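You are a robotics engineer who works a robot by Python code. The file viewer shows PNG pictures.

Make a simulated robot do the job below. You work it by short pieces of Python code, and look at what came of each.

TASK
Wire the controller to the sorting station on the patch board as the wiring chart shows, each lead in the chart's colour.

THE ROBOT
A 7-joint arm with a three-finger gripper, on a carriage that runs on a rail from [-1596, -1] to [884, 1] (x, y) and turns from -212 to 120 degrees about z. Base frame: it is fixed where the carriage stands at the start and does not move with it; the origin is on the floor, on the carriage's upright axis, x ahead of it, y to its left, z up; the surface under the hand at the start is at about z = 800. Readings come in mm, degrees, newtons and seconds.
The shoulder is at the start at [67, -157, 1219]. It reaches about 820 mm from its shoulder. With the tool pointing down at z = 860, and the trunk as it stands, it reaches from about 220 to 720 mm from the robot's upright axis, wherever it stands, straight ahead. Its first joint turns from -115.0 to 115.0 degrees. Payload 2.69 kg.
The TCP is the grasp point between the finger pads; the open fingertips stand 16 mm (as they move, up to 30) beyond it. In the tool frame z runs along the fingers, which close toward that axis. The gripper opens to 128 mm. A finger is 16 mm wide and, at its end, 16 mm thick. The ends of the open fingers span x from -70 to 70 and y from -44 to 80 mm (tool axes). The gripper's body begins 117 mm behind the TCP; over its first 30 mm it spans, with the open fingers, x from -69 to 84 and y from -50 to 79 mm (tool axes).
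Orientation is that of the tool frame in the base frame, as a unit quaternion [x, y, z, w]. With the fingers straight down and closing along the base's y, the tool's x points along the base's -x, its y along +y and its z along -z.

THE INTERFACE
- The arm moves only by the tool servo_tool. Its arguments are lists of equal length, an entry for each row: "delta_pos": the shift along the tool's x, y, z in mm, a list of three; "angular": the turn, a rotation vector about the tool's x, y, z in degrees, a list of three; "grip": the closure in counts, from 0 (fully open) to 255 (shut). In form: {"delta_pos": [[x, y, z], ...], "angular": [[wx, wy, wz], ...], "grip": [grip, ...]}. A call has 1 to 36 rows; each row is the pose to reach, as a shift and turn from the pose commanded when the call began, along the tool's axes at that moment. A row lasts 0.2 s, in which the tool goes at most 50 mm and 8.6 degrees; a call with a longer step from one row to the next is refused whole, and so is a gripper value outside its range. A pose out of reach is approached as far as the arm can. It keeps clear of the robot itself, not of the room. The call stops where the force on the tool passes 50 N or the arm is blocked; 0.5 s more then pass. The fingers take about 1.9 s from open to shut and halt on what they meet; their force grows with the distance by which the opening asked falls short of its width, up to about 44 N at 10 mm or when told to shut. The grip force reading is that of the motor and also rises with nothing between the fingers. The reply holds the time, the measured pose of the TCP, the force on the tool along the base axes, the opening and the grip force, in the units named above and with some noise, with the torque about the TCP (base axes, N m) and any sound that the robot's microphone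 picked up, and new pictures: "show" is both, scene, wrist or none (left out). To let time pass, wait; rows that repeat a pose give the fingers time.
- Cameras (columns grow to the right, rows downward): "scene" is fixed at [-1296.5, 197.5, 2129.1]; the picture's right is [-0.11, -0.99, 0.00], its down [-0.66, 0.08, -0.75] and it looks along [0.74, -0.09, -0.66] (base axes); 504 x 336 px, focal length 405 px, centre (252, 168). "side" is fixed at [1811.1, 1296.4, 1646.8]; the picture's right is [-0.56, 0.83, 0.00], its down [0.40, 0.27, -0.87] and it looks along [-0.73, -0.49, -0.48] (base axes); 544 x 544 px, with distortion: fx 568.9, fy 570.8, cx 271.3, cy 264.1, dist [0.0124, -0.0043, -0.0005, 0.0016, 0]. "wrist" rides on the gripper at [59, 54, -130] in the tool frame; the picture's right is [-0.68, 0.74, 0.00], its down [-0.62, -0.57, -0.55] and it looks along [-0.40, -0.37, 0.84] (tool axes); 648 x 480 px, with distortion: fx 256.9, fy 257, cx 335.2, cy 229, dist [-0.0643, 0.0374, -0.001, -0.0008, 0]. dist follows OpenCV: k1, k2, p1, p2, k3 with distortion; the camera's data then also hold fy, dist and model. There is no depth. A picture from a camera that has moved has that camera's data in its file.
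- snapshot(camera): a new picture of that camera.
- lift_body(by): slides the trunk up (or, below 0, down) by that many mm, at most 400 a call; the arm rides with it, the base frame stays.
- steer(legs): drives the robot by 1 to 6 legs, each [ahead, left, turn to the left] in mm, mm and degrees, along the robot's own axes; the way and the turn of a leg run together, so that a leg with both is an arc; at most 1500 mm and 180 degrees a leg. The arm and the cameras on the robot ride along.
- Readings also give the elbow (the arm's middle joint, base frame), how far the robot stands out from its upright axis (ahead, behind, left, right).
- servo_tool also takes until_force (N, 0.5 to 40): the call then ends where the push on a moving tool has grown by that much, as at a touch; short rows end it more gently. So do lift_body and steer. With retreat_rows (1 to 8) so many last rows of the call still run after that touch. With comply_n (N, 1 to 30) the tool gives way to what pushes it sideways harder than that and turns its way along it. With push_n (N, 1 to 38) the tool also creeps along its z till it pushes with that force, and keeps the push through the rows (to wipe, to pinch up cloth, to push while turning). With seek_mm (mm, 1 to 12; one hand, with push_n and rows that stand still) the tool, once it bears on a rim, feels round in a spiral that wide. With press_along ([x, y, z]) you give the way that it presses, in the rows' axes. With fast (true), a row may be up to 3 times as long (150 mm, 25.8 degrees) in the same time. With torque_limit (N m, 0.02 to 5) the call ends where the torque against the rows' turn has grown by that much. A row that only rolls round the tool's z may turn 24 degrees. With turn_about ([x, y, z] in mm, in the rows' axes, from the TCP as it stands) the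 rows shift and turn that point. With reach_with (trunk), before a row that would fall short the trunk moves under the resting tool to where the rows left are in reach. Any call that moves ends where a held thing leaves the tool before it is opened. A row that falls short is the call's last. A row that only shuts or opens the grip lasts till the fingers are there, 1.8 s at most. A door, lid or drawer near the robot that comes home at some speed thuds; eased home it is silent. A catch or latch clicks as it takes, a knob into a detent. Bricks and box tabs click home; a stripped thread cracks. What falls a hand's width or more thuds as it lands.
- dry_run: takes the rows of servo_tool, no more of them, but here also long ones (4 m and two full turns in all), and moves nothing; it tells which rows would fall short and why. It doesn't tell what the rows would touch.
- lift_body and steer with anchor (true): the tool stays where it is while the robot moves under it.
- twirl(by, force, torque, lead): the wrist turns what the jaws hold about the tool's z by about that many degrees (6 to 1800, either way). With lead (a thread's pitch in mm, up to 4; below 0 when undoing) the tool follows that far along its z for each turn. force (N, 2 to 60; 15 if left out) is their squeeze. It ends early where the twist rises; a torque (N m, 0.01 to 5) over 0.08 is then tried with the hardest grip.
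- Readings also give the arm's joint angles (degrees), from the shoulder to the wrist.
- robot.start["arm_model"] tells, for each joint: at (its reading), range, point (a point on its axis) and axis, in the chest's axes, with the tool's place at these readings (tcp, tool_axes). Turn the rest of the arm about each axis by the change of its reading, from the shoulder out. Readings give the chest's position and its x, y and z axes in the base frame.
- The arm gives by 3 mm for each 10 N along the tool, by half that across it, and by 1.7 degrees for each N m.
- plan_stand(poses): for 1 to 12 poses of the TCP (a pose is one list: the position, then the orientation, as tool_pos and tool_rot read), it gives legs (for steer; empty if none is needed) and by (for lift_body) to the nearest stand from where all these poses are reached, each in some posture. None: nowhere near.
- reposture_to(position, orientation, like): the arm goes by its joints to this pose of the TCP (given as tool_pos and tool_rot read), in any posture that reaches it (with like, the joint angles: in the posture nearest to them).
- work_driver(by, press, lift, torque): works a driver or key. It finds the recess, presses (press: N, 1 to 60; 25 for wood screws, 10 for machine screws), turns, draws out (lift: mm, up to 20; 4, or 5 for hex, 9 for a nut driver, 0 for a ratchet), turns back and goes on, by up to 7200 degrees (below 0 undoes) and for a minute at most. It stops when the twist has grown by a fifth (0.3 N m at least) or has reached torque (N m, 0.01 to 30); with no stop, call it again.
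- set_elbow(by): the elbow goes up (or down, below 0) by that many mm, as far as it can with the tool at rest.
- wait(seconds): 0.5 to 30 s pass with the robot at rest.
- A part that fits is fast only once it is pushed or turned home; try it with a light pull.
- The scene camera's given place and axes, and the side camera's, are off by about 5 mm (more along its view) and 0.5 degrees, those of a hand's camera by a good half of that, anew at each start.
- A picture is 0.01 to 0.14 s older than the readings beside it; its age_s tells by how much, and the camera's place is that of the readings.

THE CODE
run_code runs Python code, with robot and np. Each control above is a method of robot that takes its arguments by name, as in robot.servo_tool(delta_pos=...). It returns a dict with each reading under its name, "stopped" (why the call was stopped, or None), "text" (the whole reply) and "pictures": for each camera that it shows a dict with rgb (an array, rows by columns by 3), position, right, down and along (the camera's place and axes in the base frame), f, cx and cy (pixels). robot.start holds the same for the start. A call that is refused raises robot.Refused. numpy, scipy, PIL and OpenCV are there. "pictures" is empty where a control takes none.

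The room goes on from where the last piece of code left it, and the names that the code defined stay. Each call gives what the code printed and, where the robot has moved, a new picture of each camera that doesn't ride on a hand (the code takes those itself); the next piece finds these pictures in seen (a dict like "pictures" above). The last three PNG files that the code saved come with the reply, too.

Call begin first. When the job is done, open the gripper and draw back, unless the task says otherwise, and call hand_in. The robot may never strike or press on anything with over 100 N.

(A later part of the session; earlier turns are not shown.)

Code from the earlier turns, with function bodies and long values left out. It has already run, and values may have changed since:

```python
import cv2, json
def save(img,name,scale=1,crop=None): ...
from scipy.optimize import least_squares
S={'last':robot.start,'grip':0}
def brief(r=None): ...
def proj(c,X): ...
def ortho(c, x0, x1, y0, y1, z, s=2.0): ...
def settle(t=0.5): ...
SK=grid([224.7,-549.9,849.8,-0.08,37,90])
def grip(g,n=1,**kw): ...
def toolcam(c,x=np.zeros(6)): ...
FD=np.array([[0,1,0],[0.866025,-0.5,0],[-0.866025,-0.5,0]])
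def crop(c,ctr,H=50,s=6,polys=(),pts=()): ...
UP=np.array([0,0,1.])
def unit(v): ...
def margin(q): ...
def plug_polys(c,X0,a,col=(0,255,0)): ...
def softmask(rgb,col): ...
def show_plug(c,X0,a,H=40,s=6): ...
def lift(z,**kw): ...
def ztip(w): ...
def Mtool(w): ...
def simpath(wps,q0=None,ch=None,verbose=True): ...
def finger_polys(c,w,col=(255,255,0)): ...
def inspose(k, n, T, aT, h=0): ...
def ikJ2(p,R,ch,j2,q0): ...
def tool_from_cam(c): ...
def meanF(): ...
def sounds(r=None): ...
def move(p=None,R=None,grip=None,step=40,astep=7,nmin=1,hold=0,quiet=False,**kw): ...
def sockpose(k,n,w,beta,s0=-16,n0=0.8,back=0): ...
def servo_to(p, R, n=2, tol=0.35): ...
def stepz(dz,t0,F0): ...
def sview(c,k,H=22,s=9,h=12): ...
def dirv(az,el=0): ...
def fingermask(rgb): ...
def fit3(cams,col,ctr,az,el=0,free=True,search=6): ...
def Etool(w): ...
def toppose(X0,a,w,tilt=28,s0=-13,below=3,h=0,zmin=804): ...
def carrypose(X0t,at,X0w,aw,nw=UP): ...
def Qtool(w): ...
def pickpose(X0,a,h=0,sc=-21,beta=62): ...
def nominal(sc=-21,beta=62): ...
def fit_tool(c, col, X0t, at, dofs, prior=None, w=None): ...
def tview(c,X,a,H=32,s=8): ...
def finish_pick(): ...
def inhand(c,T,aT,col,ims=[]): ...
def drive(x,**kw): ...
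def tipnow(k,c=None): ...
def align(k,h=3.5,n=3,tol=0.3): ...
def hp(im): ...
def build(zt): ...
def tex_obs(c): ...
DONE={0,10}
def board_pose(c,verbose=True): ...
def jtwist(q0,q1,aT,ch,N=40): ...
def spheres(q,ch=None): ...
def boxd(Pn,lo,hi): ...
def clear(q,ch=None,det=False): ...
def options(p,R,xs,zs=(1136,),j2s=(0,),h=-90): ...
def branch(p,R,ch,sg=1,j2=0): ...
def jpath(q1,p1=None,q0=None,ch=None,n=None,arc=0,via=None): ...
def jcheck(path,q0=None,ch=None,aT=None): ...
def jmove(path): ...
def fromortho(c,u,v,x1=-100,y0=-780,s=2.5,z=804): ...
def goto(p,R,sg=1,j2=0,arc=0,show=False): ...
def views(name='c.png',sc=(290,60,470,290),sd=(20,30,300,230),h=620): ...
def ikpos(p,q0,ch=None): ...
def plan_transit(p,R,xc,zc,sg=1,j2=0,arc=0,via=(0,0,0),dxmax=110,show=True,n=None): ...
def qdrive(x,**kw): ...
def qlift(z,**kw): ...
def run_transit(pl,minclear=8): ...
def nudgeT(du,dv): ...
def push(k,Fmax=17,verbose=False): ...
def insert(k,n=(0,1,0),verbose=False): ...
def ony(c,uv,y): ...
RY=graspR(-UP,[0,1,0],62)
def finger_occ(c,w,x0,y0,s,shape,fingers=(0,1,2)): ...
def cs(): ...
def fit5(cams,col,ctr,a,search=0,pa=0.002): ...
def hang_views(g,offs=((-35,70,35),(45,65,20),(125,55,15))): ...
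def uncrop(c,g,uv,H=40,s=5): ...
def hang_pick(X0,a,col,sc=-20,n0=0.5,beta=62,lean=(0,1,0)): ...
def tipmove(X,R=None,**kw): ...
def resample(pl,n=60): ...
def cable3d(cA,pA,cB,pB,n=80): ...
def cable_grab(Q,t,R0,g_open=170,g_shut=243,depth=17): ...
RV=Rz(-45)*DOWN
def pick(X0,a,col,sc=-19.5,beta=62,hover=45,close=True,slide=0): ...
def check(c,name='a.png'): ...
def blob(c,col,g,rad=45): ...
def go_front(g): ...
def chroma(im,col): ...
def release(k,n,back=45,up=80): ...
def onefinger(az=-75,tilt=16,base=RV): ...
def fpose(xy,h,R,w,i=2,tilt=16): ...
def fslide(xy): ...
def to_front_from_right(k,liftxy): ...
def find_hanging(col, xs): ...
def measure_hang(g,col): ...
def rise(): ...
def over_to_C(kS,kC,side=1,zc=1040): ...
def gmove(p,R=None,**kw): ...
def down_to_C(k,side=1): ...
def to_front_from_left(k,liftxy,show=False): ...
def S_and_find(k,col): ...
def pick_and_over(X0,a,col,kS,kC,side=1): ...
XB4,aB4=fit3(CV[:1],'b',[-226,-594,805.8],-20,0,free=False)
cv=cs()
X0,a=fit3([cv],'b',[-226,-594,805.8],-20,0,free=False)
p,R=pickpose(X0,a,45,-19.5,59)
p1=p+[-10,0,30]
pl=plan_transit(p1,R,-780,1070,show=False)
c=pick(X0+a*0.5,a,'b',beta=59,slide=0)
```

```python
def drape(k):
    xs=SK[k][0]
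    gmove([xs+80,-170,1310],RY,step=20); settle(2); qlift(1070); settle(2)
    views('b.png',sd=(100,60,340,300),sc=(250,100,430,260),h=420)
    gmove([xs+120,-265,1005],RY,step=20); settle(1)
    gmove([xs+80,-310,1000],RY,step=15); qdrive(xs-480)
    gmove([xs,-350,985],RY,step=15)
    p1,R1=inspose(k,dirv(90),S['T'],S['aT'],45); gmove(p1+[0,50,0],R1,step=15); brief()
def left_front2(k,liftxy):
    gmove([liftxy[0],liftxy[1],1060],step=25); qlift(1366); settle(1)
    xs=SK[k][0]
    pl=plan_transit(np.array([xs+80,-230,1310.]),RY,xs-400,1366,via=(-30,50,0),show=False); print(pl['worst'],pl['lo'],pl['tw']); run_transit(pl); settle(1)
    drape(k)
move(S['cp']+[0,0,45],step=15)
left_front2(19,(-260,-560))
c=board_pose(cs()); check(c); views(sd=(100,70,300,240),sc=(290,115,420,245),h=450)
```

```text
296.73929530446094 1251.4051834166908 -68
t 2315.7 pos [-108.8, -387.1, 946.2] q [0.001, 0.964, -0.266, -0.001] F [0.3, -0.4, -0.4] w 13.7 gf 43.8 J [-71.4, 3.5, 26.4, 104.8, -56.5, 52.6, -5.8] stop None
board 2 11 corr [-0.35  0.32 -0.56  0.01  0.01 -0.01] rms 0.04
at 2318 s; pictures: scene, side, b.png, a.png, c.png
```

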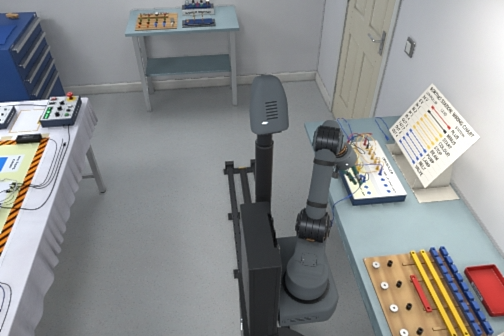

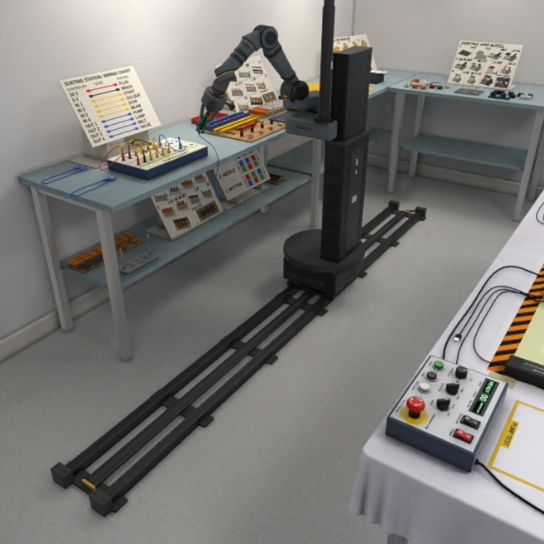

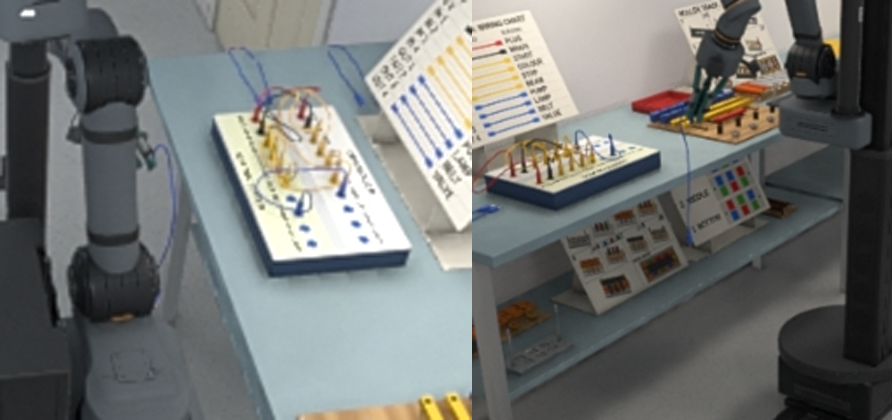

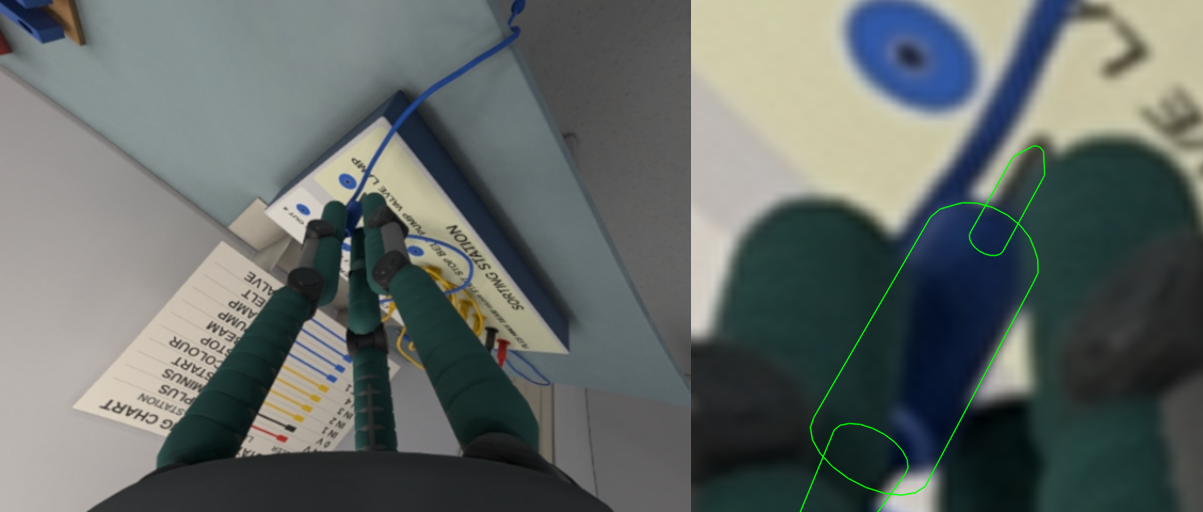

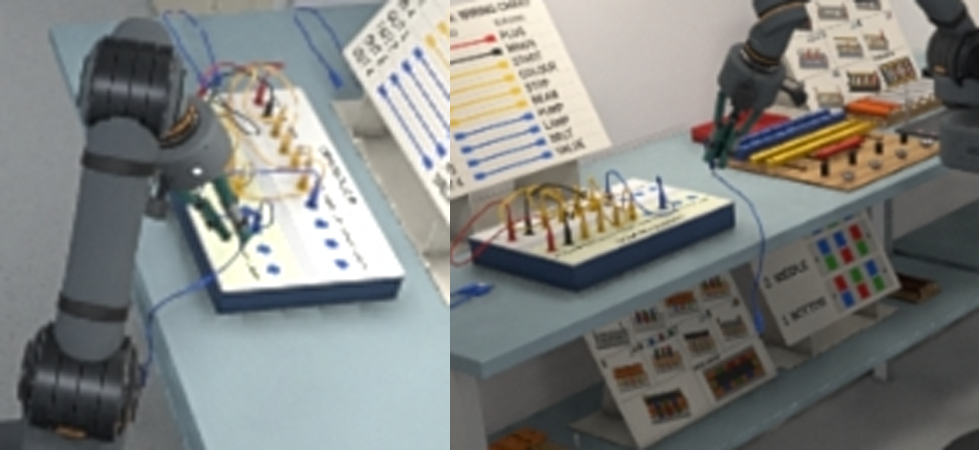

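```python
nudgeT(0.4,-0.8)
p1,R1=inspose(19,dirv(90),S['T'],S['aT'],45); gmove(p1+[8,10,0],R1,step=12,until_force=4)
p1,R1=inspose(19,dirv(90),S['T'],S['aT'],16); gmove(p1,R1,step=12,until_force=4)
c=align(19,h=4.5); brief()
save(np.hstack([cv2.resize(c['rgb'],(691,512)),crop(c,(335,190),32,8,plug_polys(toolcam(c),S['T']-13*S['aT'],S['aT']),[(proj(c,SK[19])[0],(255,255,0))])]),'a.png')
```

```text
T [ 0.    7.59 56.29]
aligned [-0.37 -0.39  4.61] nb 20
t 2332.6 pos [-108.3, -437.9, 906.9] q [0.001, 0.964, -0.266, -0.002] F [0.4, -0.5, -0.3] w 13.9 gf 43.3 J [-67.1, 4.5, 34.1, 101.8, -58.7, 45.4, -2.9] stop None
at 2333 s; pictures: scene, side, a.png
```

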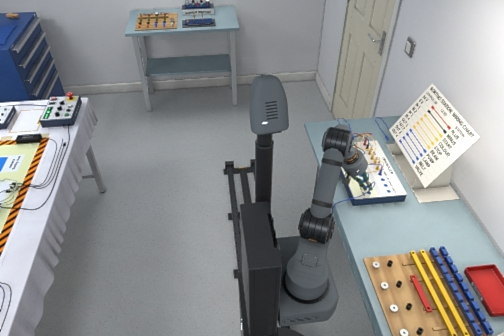

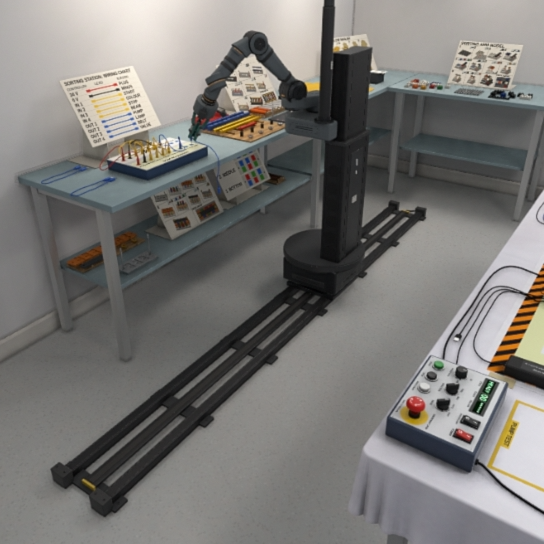

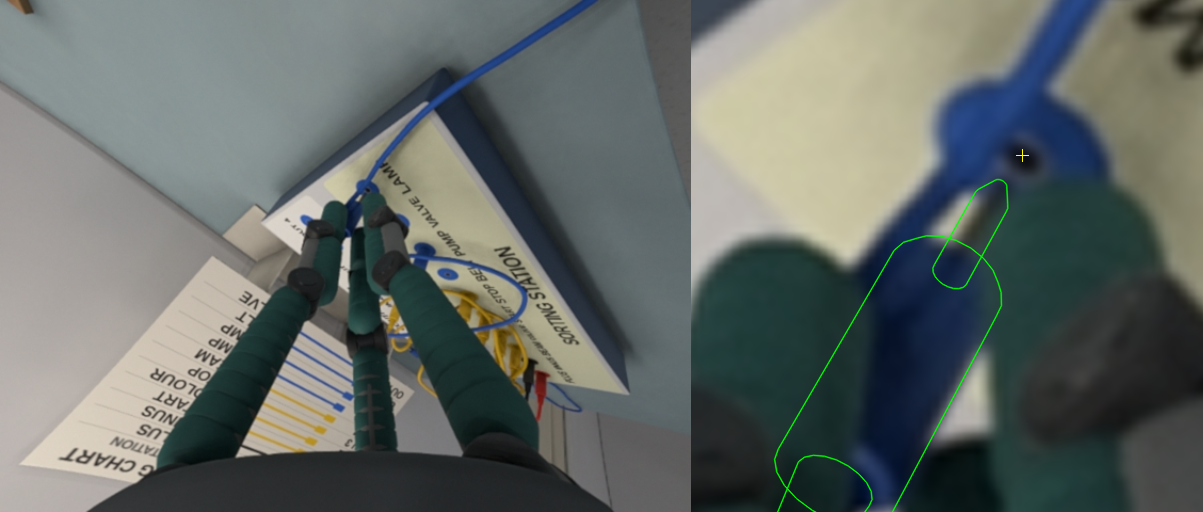

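```python
X0,a=S_and_find(19,'b'); print(X0,a); brief()
```

```text
aligned [ 0.34 -0.88  2.88] nb 19
[  0.5  -1.1 -12.6] F[-1.2  0.7  8.9] ['heard: snap']
[  0.5  -1.1 -14. ] F[ 0.3 -0.8  9.4] 
[  0.5  -1.2 -14.1] F[-1.3 -0.1 14.4] 
[  0.5  -1.2 -14.1] F[-0.5 -0.6 16.5] 
[  0.6  -1.3 -14.1] F[-0.4 -0.8 22.4] 
result stop snap True w 14.1
rest [ 1.85 -1.94  2.7 ]
('stop', True) True
hanging (np.float64(0.5853421424948974), array([-112.28, -313.25,  653.62]))
fit5 ctr [-111.77 -310.61  652.47] a [-0.    0.08 -1.  ] cost 185.5
[-111.79 -309.55  639.51] [-0.    0.08 -1.  ]
t 2414.4 pos [9.7, -250.1, 694.0] q [0.0, 0.97, -0.243, 0.001] F [0.8, 0.4, 0.8] w 67.1 gf 0.3 J [-80.9, -4.4, 53.4, 88.3, -55.9, 51.5, 14.5] stop None
at 2414 s; pictures: scene, side, b.png, a.png
```

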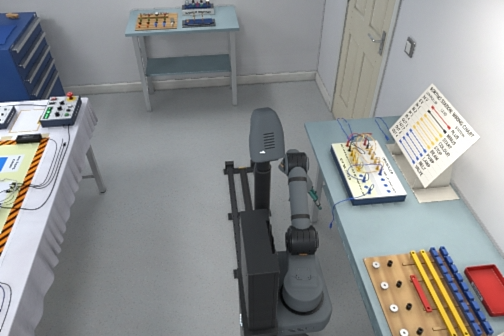

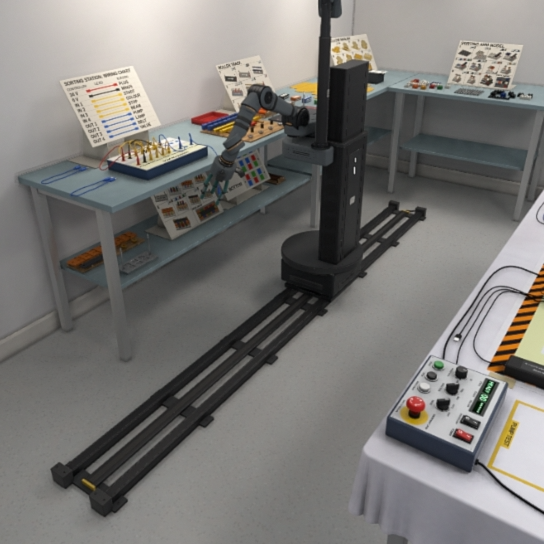

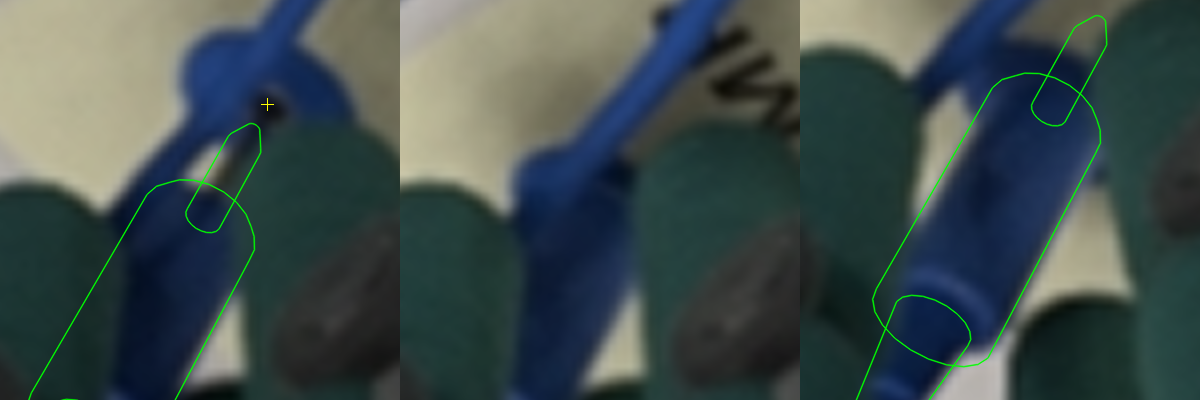

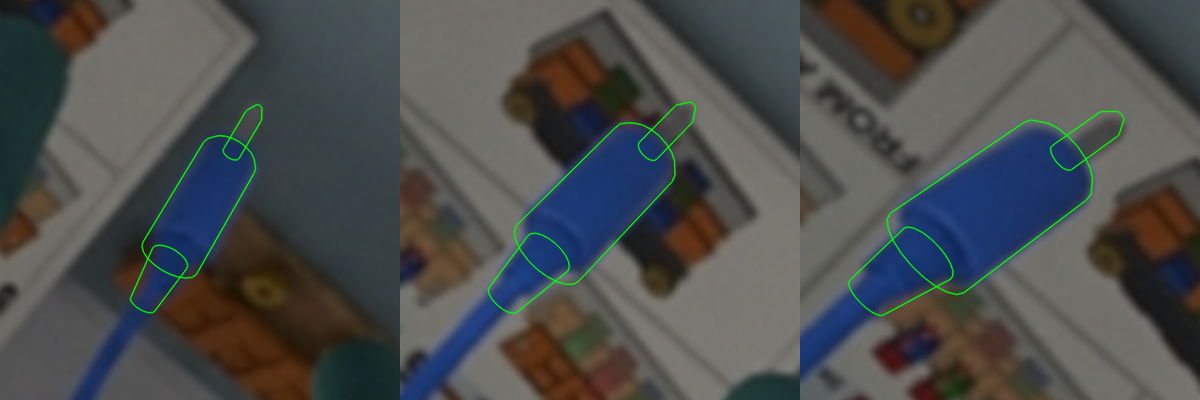

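```python
pick_and_over(X0,a,'b',19,7); brief()
```

```text
pose err [ 0.31  1.39 -1.26]
w 14.2 44.5
in hand: along, n, pitch/2 [ 2.14 -0.84  0.26] 21.4
T [ 0.    7.31 56.72] beta 62.51645948504751
over True
board 4 25 corr [-0.72  0.61 -0.52 -0.08 -0.01  0.03] rms 0.05
t 2455.3 pos [-54.8, -571.9, 1040.7] q [0.001, 0.97, -0.242, 0.0] F [0.4, 0.1, -1.2] w 14.2 gf 44.0 J [-52.1, 3.4, 35.4, 61.2, -44.7, 77.7, -56.7] stop None
at 2458 s; pictures: scene, side, b.png, a.png, c.png
```

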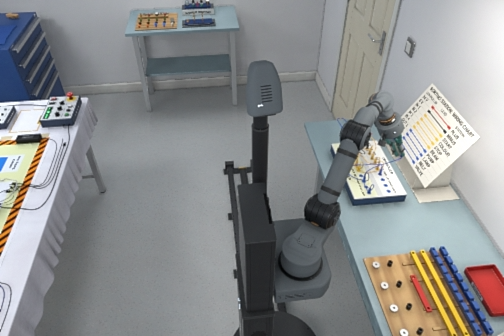

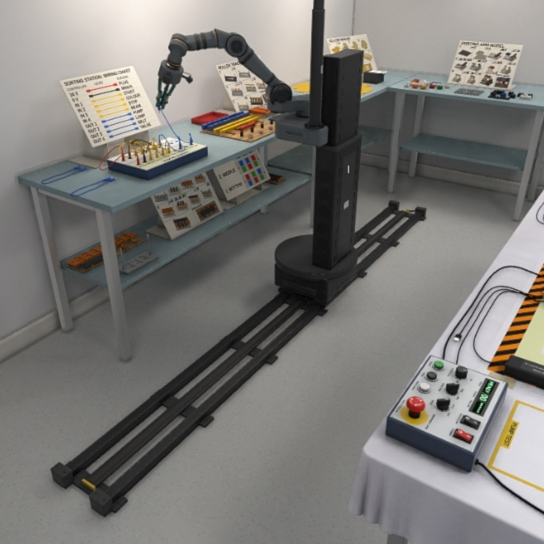

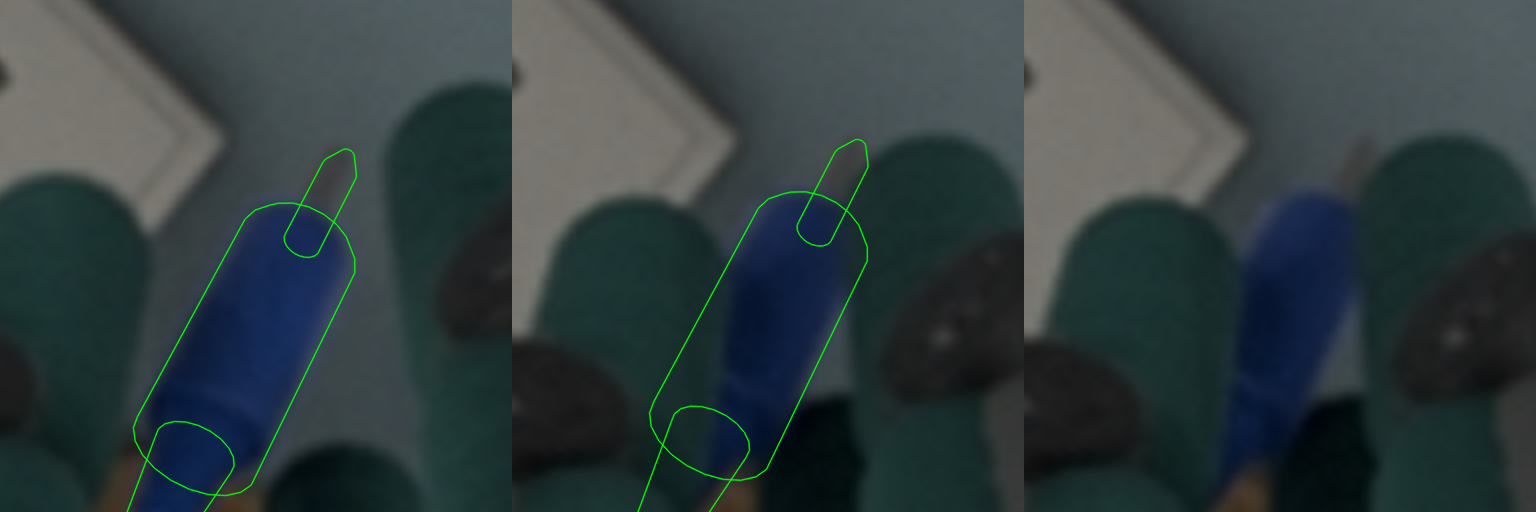

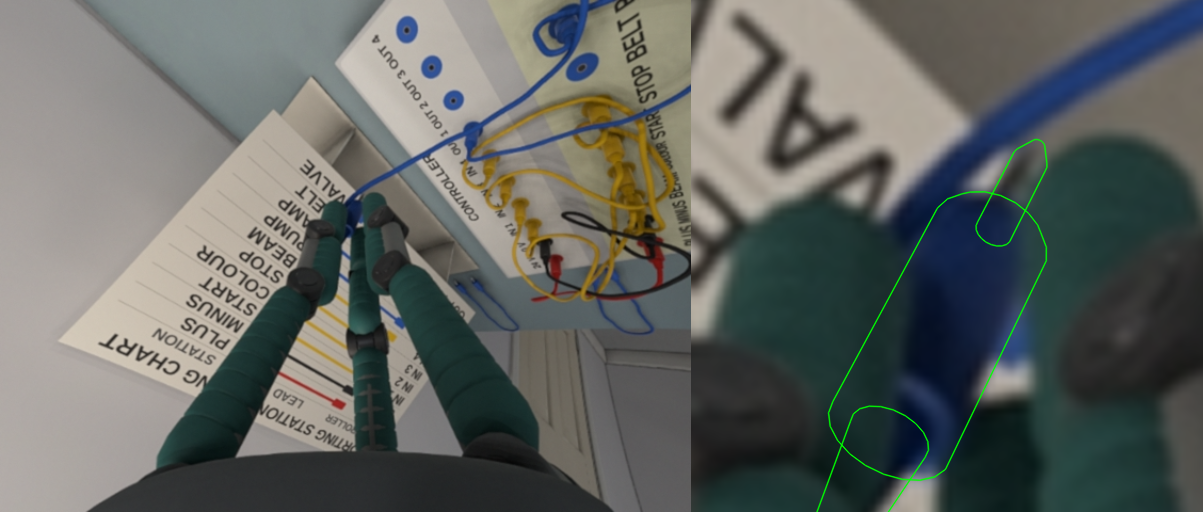

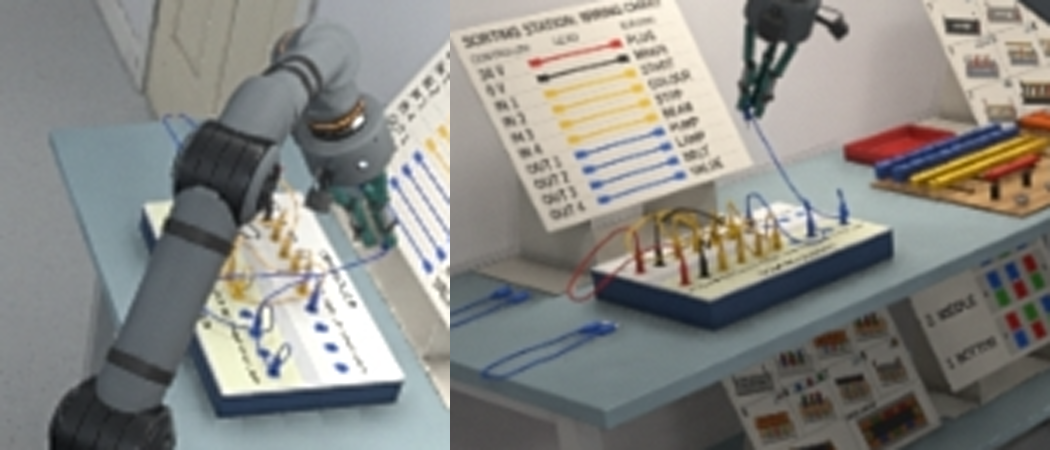

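```python
nudgeT(0,-0.3)
if down_to_C(7):
    c=align(7,h=4.5); brief()
    save(np.hstack([cv2.resize(c['rgb'],(691,512)),crop(c,(335,190),32,8,plug_polys(toolcam(c),S['T']-13*S['aT'],S['aT']),[(proj(c,SK[7])[0],(255,255,0))])]),'a.png')
views(sd=(100,90,260,210),sc=(320,125,420,215),h=450)
```

```text
T [ 0.    7.33 57.31]
aligned [-0.1   0.29  4.9 ] nb 17
t 2476.5 pos [-34.7, -530.5, 908.7] q [0.001, 0.971, -0.239, 0.001] F [-0.2, -0.4, 0.8] w 14.2 gf 43.8 J [-60.7, 9.5, 40.5, 84.9, -45.7, 48.3, -28.4] stop None
at 2478 s; pictures: scene, side, a.png, c.png
```

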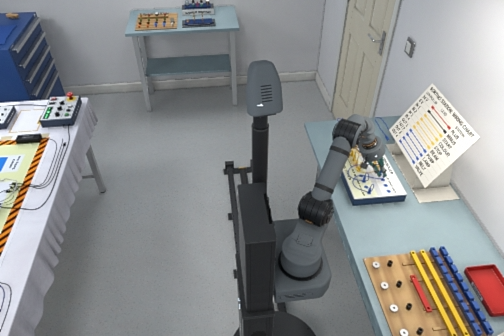

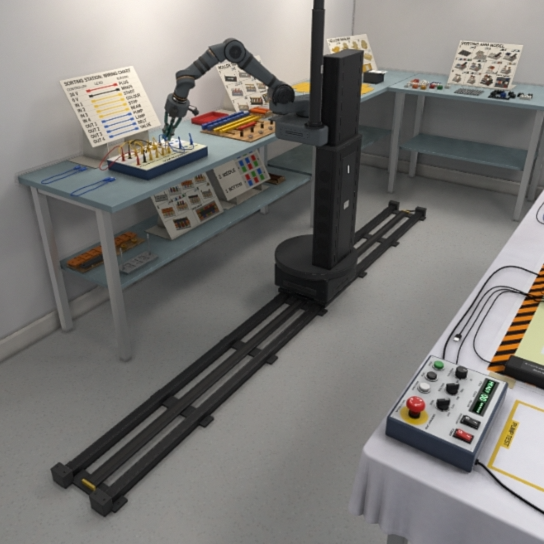

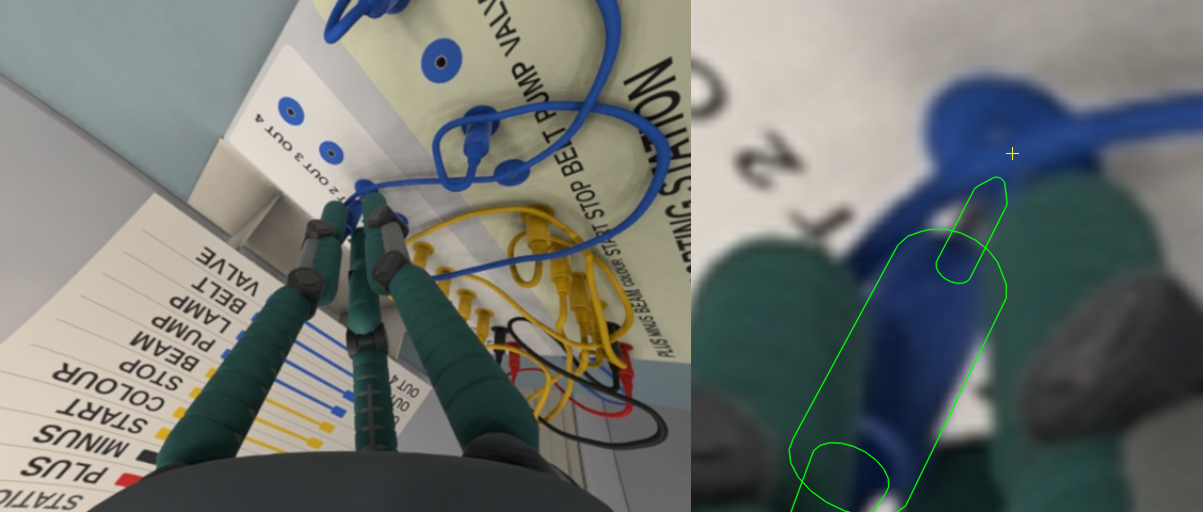

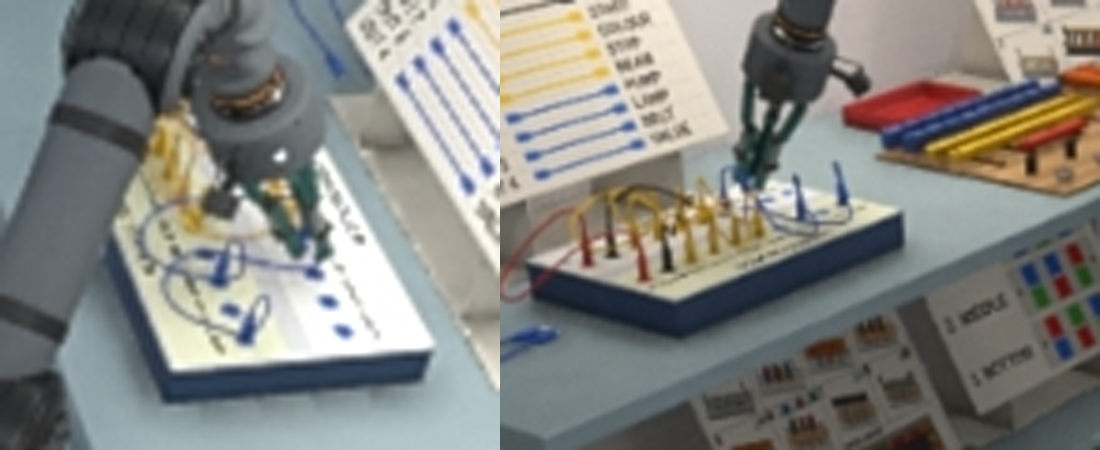

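```python
print(insert(7)); brief()
if S.get('rel') and 7 in DONE:
    r=move(S['cp']+[0,30,70],step=12,until_force=3); brief()
    c=cs(); save(cv2.resize(c['rgb'],(1296,960),interpolation=cv2.INTER_CUBIC),'b.png'); views('c.png',sd=(100,90,260,210),sc=(320,125,420,215),h=450)
```

```text
aligned [0.24 0.23 3.22] nb 17
[ 0.8 -0.1 -8.7] F[-0.5  1.7 11.1] 
[  0.8  -0.1 -11.5] F[-0.8 -0.4  9. ] ['heard: snap']
[  0.8  -0.2 -12.9] F[-0.6 -0.6 10. ] 
[  0.8  -0.2 -12.9] F[-1.6  0.7 14. ] 
[  0.9  -0.3 -12.9] F[-0.2 -0.1 17.1] 
result stop snap True w 14.2
rest [ 0.96 -1.39  4.19]
('stop', True)
t 2544.3 pos [-35.5, -482.4, 971.1] q [-0.002, 0.972, -0.236, 0.001] F [0.3, -0.2, 0.6] w 22.9 gf 0.0 J [-62.3, 6.6, 30.2, 88.0, -45.3, 58.0, -32.7] stop None
t 2547.8 pos [-35.9, -453.8, 1040.4] q [-0.003, 0.972, -0.236, 0.001] F [-0.7, 0.6, 0.2] w 22.9 gf 0.0 J [-63.4, 4.4, 23.5, 81.8, -46.8, 73.5, -41.7] stop None
at 2548 s; pictures: scene, side, a.png, b.png, c.png
```

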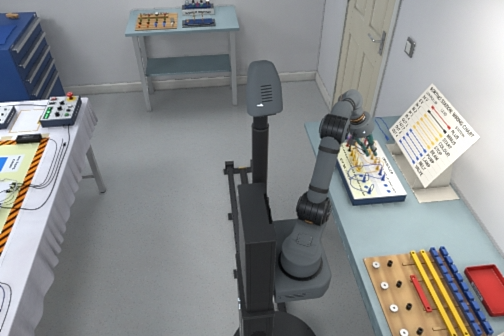

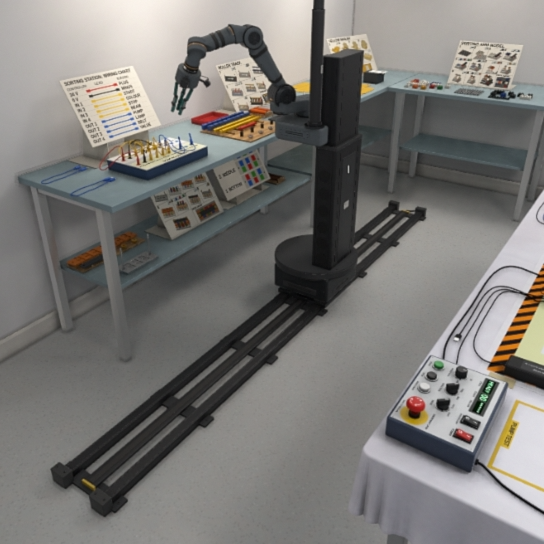

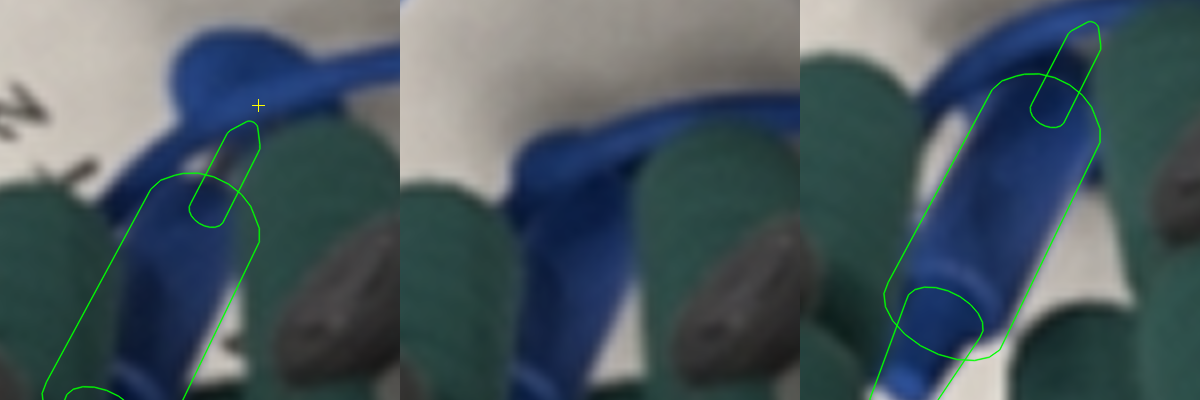

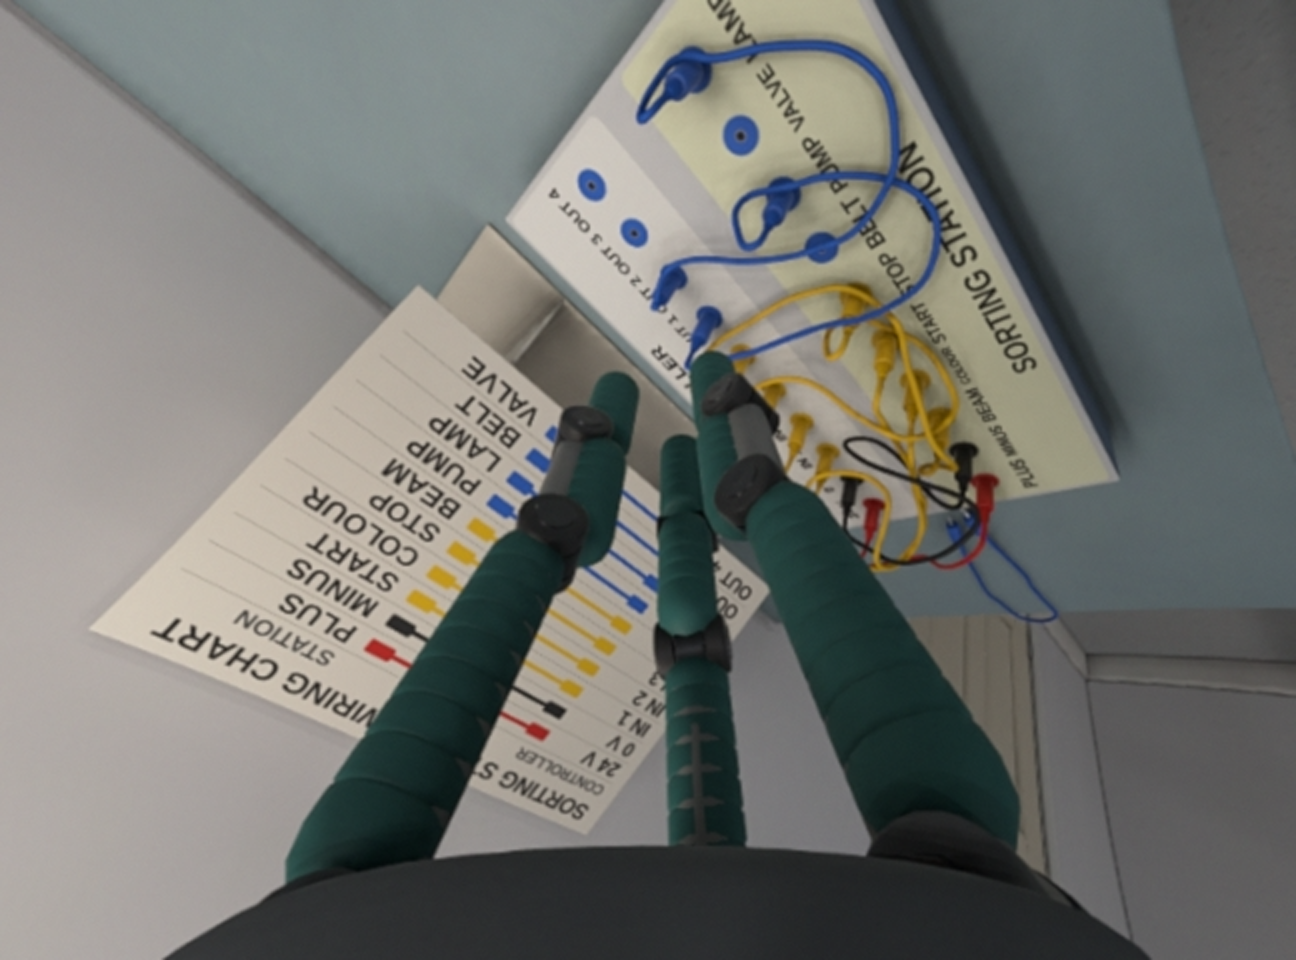

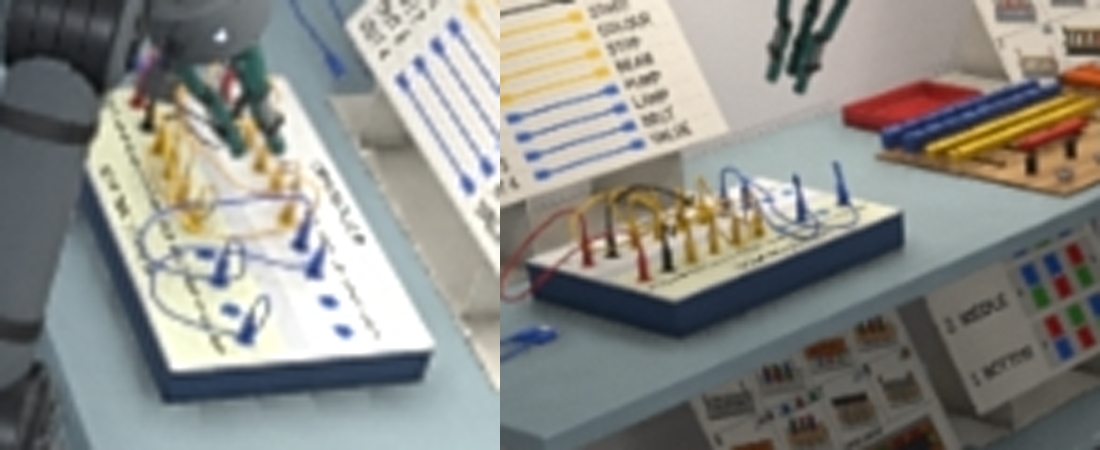

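```python
LC=[board_pose(c)]
for p in ([110,-440,1010],[40,-390,980],[60,-500,1000]):
    move(p,RY,until_force=4); settle(); LC.append(board_pose(cs()))
save(np.hstack([crop(k,proj(k,SK[16]+[0,0,10])[0],55,4,None,[(proj(k,SK[16]+[0,0,h])[0],(255,255,0)) for h in (0,10,20,30)]) for k in LC]),'a.png')
# voxel consistency of blue near BELT
def bm(k):
    f=k['rgb'].astype(float); return np.clip(((f[...,2]-f[...,0])/(f[...,2]+f[...,0]+15)-0.1)/0.3,0,1).astype(np.float32)
from scipy.ndimage import map_coordinates
Ms=[bm(k) for k in LC]
for y in (-520,-500,-485,-475,-460,-445,-435,-425):
    xs_=np.arange(-28,35,1.0); zs_=np.arange(851,900,1.0); Xg,Zg=np.meshgrid(xs_,zs_); pts=np.c_[Xg.ravel(),np.full(Xg.size,y),Zg.ravel()]
    v=np.array([map_coordinates(M,proj(k,pts)[:,::-1].T,order=1) for k,M in zip(LC,Ms)]); s=np.sort(v,0)[:2].mean(0)+0.3*v.mean(0)
    i=np.argsort(-s)[:12]; print(y,np.round(pts[i].mean(0)-SK[16],1),np.round(pts[i].std(0),1),round(s[i].mean(),2))
```

```text
board 3 33 corr [ 0.42  1.5   0.17 -0.02  0.    0.07] rms 0.04
STOP/DEV None 18.6 0.2 ['out of reach, approached as far as the arm can: row 4 (row 4: the arm is stretched; short by 20.0 mm and 0.0 degrees)']
board 1 29 corr [-0.73  0.93  0.43  0.03 -0.01  0.05] rms 0.06
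board 3 32 corr [ 0.57  0.85  0.25  0.07 -0.02 -0.07] rms 0.04
board 1 28 corr [-1.39  1.81 -0.89  0.11 -0.02 -0.02] rms 0.08
Traceback (most recent call last):
  File "code131", line 4, in <module>
    save(np.hstack([crop(k,proj(k,SK[16]+[0,0,10])[0],55,4,None,[(proj(k,SK[16]+[0,0,h])[0],(255,255,0)) for h in (0,10,20,30)]) for k in LC]),'a.png')
                    ~~~~^^^^^^^^^^^^^^^^^^^^^^^^^^^^^^^^^^^^^^^^^^^^^^^^^^^^^^^^^^^^^^^^^^^^^^^^^^^^^^^^^^^^^^^^^^^^^^^^^^^^^^^^
  File "code13", line 23, in crop
    for pl,col in polys:
                  ^^^^^
TypeError: 'NoneType' object is not iterable
at 2566 s; pictures: scene, side
```

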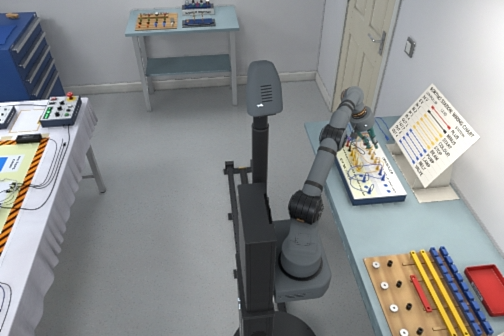

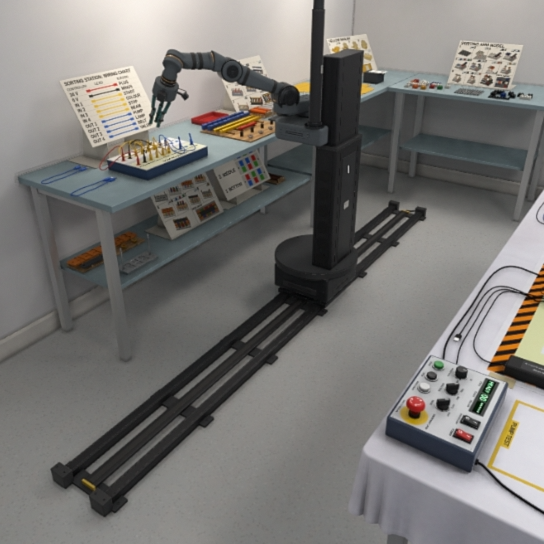

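```python
save(np.hstack([crop(k,proj(k,SK[16]+[0,0,10])[0],55,4,[],[(proj(k,SK[16]+[0,0,h])[0],(255,255,0)) for h in (0,10,20,30)]) for k in LC]),'a.png')
def bm(k):
    f=k['rgb'].astype(float); return np.clip(((f[...,2]-f[...,0])/(f[...,2]+f[...,0]+15)-0.1)/0.3,0,1).astype(np.float32)
from scipy.ndimage import map_coordinates
Ms=[bm(k) for k in LC]
for y in (-520,-500,-485,-475,-460,-445,-435,-425):
    xs_=np.arange(-22,35,1.0); zs_=np.arange(853,900,1.0); Xg,Zg=np.meshgrid(xs_,zs_); pts=np.c_[Xg.ravel(),np.full(Xg.size,y),Zg.ravel()]
    v=np.array([map_coordinates(M,proj(k,pts)[:,::-1].T,order=1) for k,M in zip(LC,Ms)]); s=np.sort(v,0)[:2].mean(0)+0.3*v.mean(0)
    i=np.argsort(-s)[:12]; print(y,np.round(pts[i].mean(0)-SK[16],1),np.round(pts[i].std(0),1),round(s[i].mean(),2))
```

```text
-520 [ -0.9 -60.4  38. ] [1.1 0.  3.9] 0.69
-500 [ -1.4 -40.4  31.7] [19.5  0.  19.1] 0.72
-485 [ -8.2 -25.4  21.4] [15.8  0.  13.3] 1.17
-475 [ -0.2 -15.4  22.2] [16.6  0.  12.7] 1.15
-460 [-4.2 -0.4  5.1] [3.  0.  1.8] 1.3
-445 [-2.9 14.6 17.5] [0.8 0.  5.7] 1.26
-435 [-1.7 24.6 14.5] [ 0.6  0.  10.8] 0.63
-425 [-4.7 34.6 10.9] [0.6 0.  2.5] 0.5
at 2566 s; pictures: a.png
```

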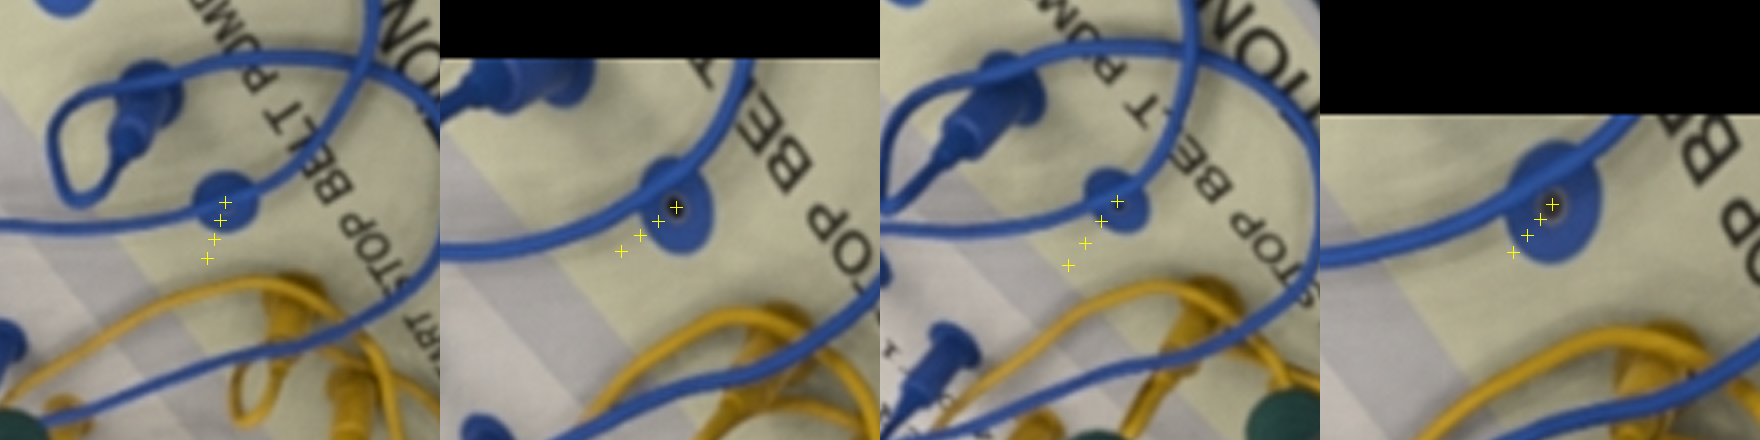

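```python
PT=[[(40,226),(100,228),(160,221),(290,172),(320,135),(350,88)],[(0,252),(60,250),(130,235),(180,213),(250,167),(280,128),(303,70)],[(40,230),(100,230),(170,222),(275,170),(297,125),(310,70)],[(0,262),(80,245),(160,213),(230,176),(280,145),(305,120)]]
UVs=[]
for k,pp in zip(LC,PT):
    u=proj(k,SK[16]+[0,0,10])[0]; UVs.append(np.array(pp)/4+np.array([int(u[0]-55),int(u[1]-55)]))
ys=np.linspace(-75,60,400); tt=ys/50
def curve(x): return SK[16]+np.c_[np.polyval(x[:4],tt),ys,np.polyval(x[4:],tt)]
def res(x):
    C=curve(x); o=[]
    for k,uv in zip(LC,UVs):
        q=proj(k,C)
        for u in uv:
            d=np.linalg.norm(q-u,axis=1); i=min(max(d.argmin(),1),398); t=unit(q[i+1]-q[i-1]); o.append(t[0]*(u-q[i])[1]-t[1]*(u-q[i])[0])
    return np.r_[o,x[0]*0.03,x[4]*0.1]
s=least_squares(res,[0,-10,3,-5,0,0,15.]); C=curve(s.x)-SK[16]; print(np.round(C[::25],1),np.abs(s.fun).max())
```

```text
[[-50.2 -75.   13.7]
 [-45.2 -66.5  14.1]
 [-39.6 -58.1  14.3]
 [-33.8 -49.6  14.4]
 [-27.8 -41.2  14.3]
 [-22.  -32.7  14.1]
 [-16.5 -24.2  13.7]
 [-11.6 -15.8  13.1]
 [ -7.4  -7.3  12.3]
 [ -4.2   1.1  11.4]
 [ -2.1   9.6  10.4]
 [ -1.5  18.    9.1]
 [ -2.5  26.5   7.8]
 [ -5.4  35.    6.2]
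 [-10.3  43.4   4.5]
 [-17.4  51.9   2.6]] 1.4648146328914158
at 2566 s; pictures: none, as the robot has not moved
```

```python
move([20,-430,1040],RY)
R=onefinger(); w=128
p=fpose([17,-438],49.8+90,R,w); print(p)
pl=plan_transit(p,R,-450,1070,show=True); print(pl['worst'],pl['lo'])
run_transit(pl); grip(0); w=S['last']['grip_width']
r=move(fpose([17,-438],49.8+35,R,w),R,step=12,until_force=3); settle()
c=board_pose(cs()); tp,tR=tool_from_cam(c)
for i in range(3): print(i,tp+tR.apply(FD[i]*(w/2+8)+[0,0,ztip(w)-2.5]))
Fp=tp+tR.apply(FD[2]*(w/2+8)+[0,0,ztip(w)-2.5])
save(np.hstack([cv2.resize(c['rgb'],(810,600)),crop(c,proj(c,SK[16]+[0,15,10])[0],60,5,[(proj(c,curve(s.x)),(0,255,0))],[(proj(c,Fp-UP*h)[0],(255,255,0)) for h in (0,16,32)])]),'a.png')
```

```text
[   0.05 -374.74  976.64]
-477 1068 [-73.  19.  36.  61. -37.  97. -42.] [   8. -402. 1009.] a [ 0.13  0.3  -0.94] z [-0.05 -0.14 -0.99] clear 211 tipz 951 tw 22
-450 1070 [-50.   0.  42.  60. -27. 111. -32.] [   0. -375.  977.] a [ 0.27  0.55 -0.79] z [-0.07  0.27 -0.96] clear 176 tipz 923 tw 48
176.34775171302635 922.5609513992789
board 3 31 corr [0.14 1.06 0.91 0.1  0.08 0.1 ] rms 0.04
0 [  51.34 -321.1   918.91]
1 [ -69.38 -353.05  919.28]
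2 [  17.5  -437.61  889.32]
at 2578 s; pictures: scene, side, a.png
```

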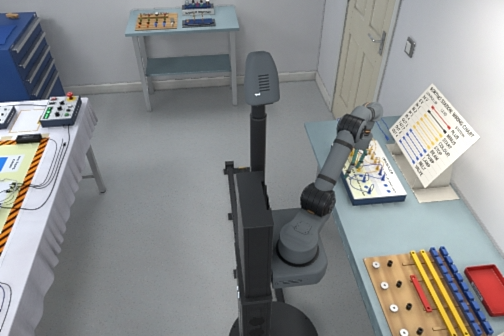

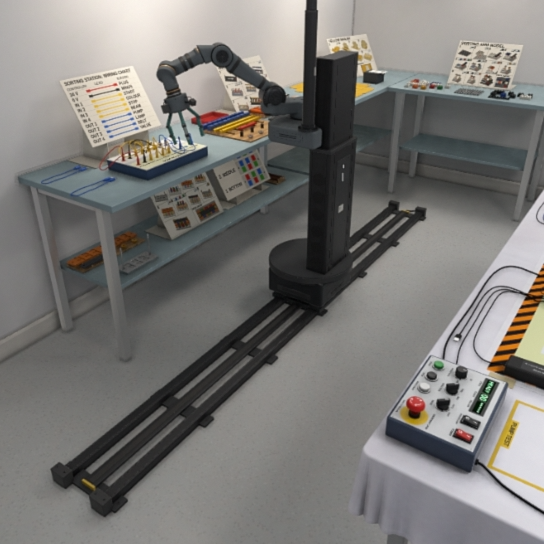

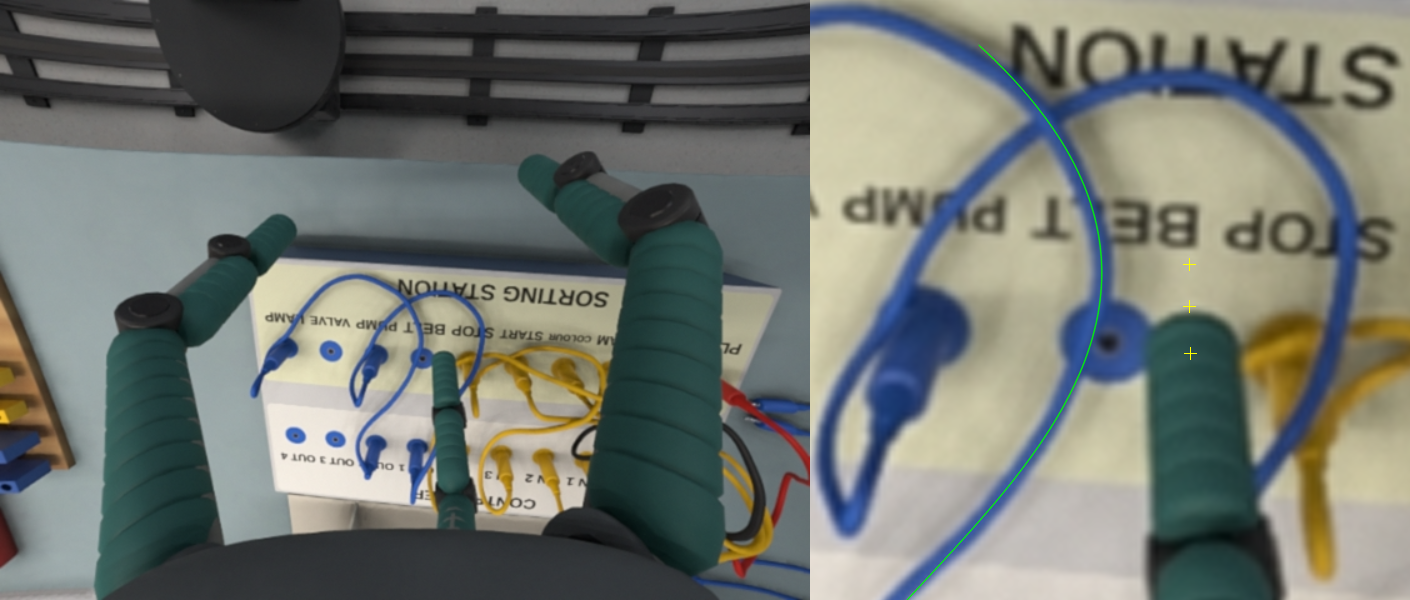

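```python
r=move(fpose([16,-436],49.8+2.5,R,w),R,step=8,until_force=3); print(r.get('bad')); z=S['cp'][2]
if not r.get('bad'):
    r=fslide([-7,-436]); print(r.get('bad'),meanF()); c1=cs()
    r=fslide([6,-434])
r=move(fpose([14,-430],49.8+40,R,w),R,step=10,until_force=3); settle()
c=board_pose(cs())
save(np.hstack([crop(k,proj(k,SK[16]+[-20,15,10])[0],75,4.5,[(proj(k,curve(s.x)),(0,255,0))]) for k in (c1,c)]),'a.png'); brief()
```

```text
None
None [-0.17  0.04  0.16]
board 3 30 corr [-0.53 -0.71 -0.11  0.04  0.13  0.08] rms 0.04
t 2585.8 pos [-2.2, -367.3, 927.6] q [0.38, 0.915, 0.109, -0.086] F [0.1, -0.3, 0.2] w 128.2 gf 0.0 J [-53.1, 3.2, 42.1, 71.6, -19.6, 95.4, -26.3] stop None
at 2586 s; pictures: scene, side, a.png
```

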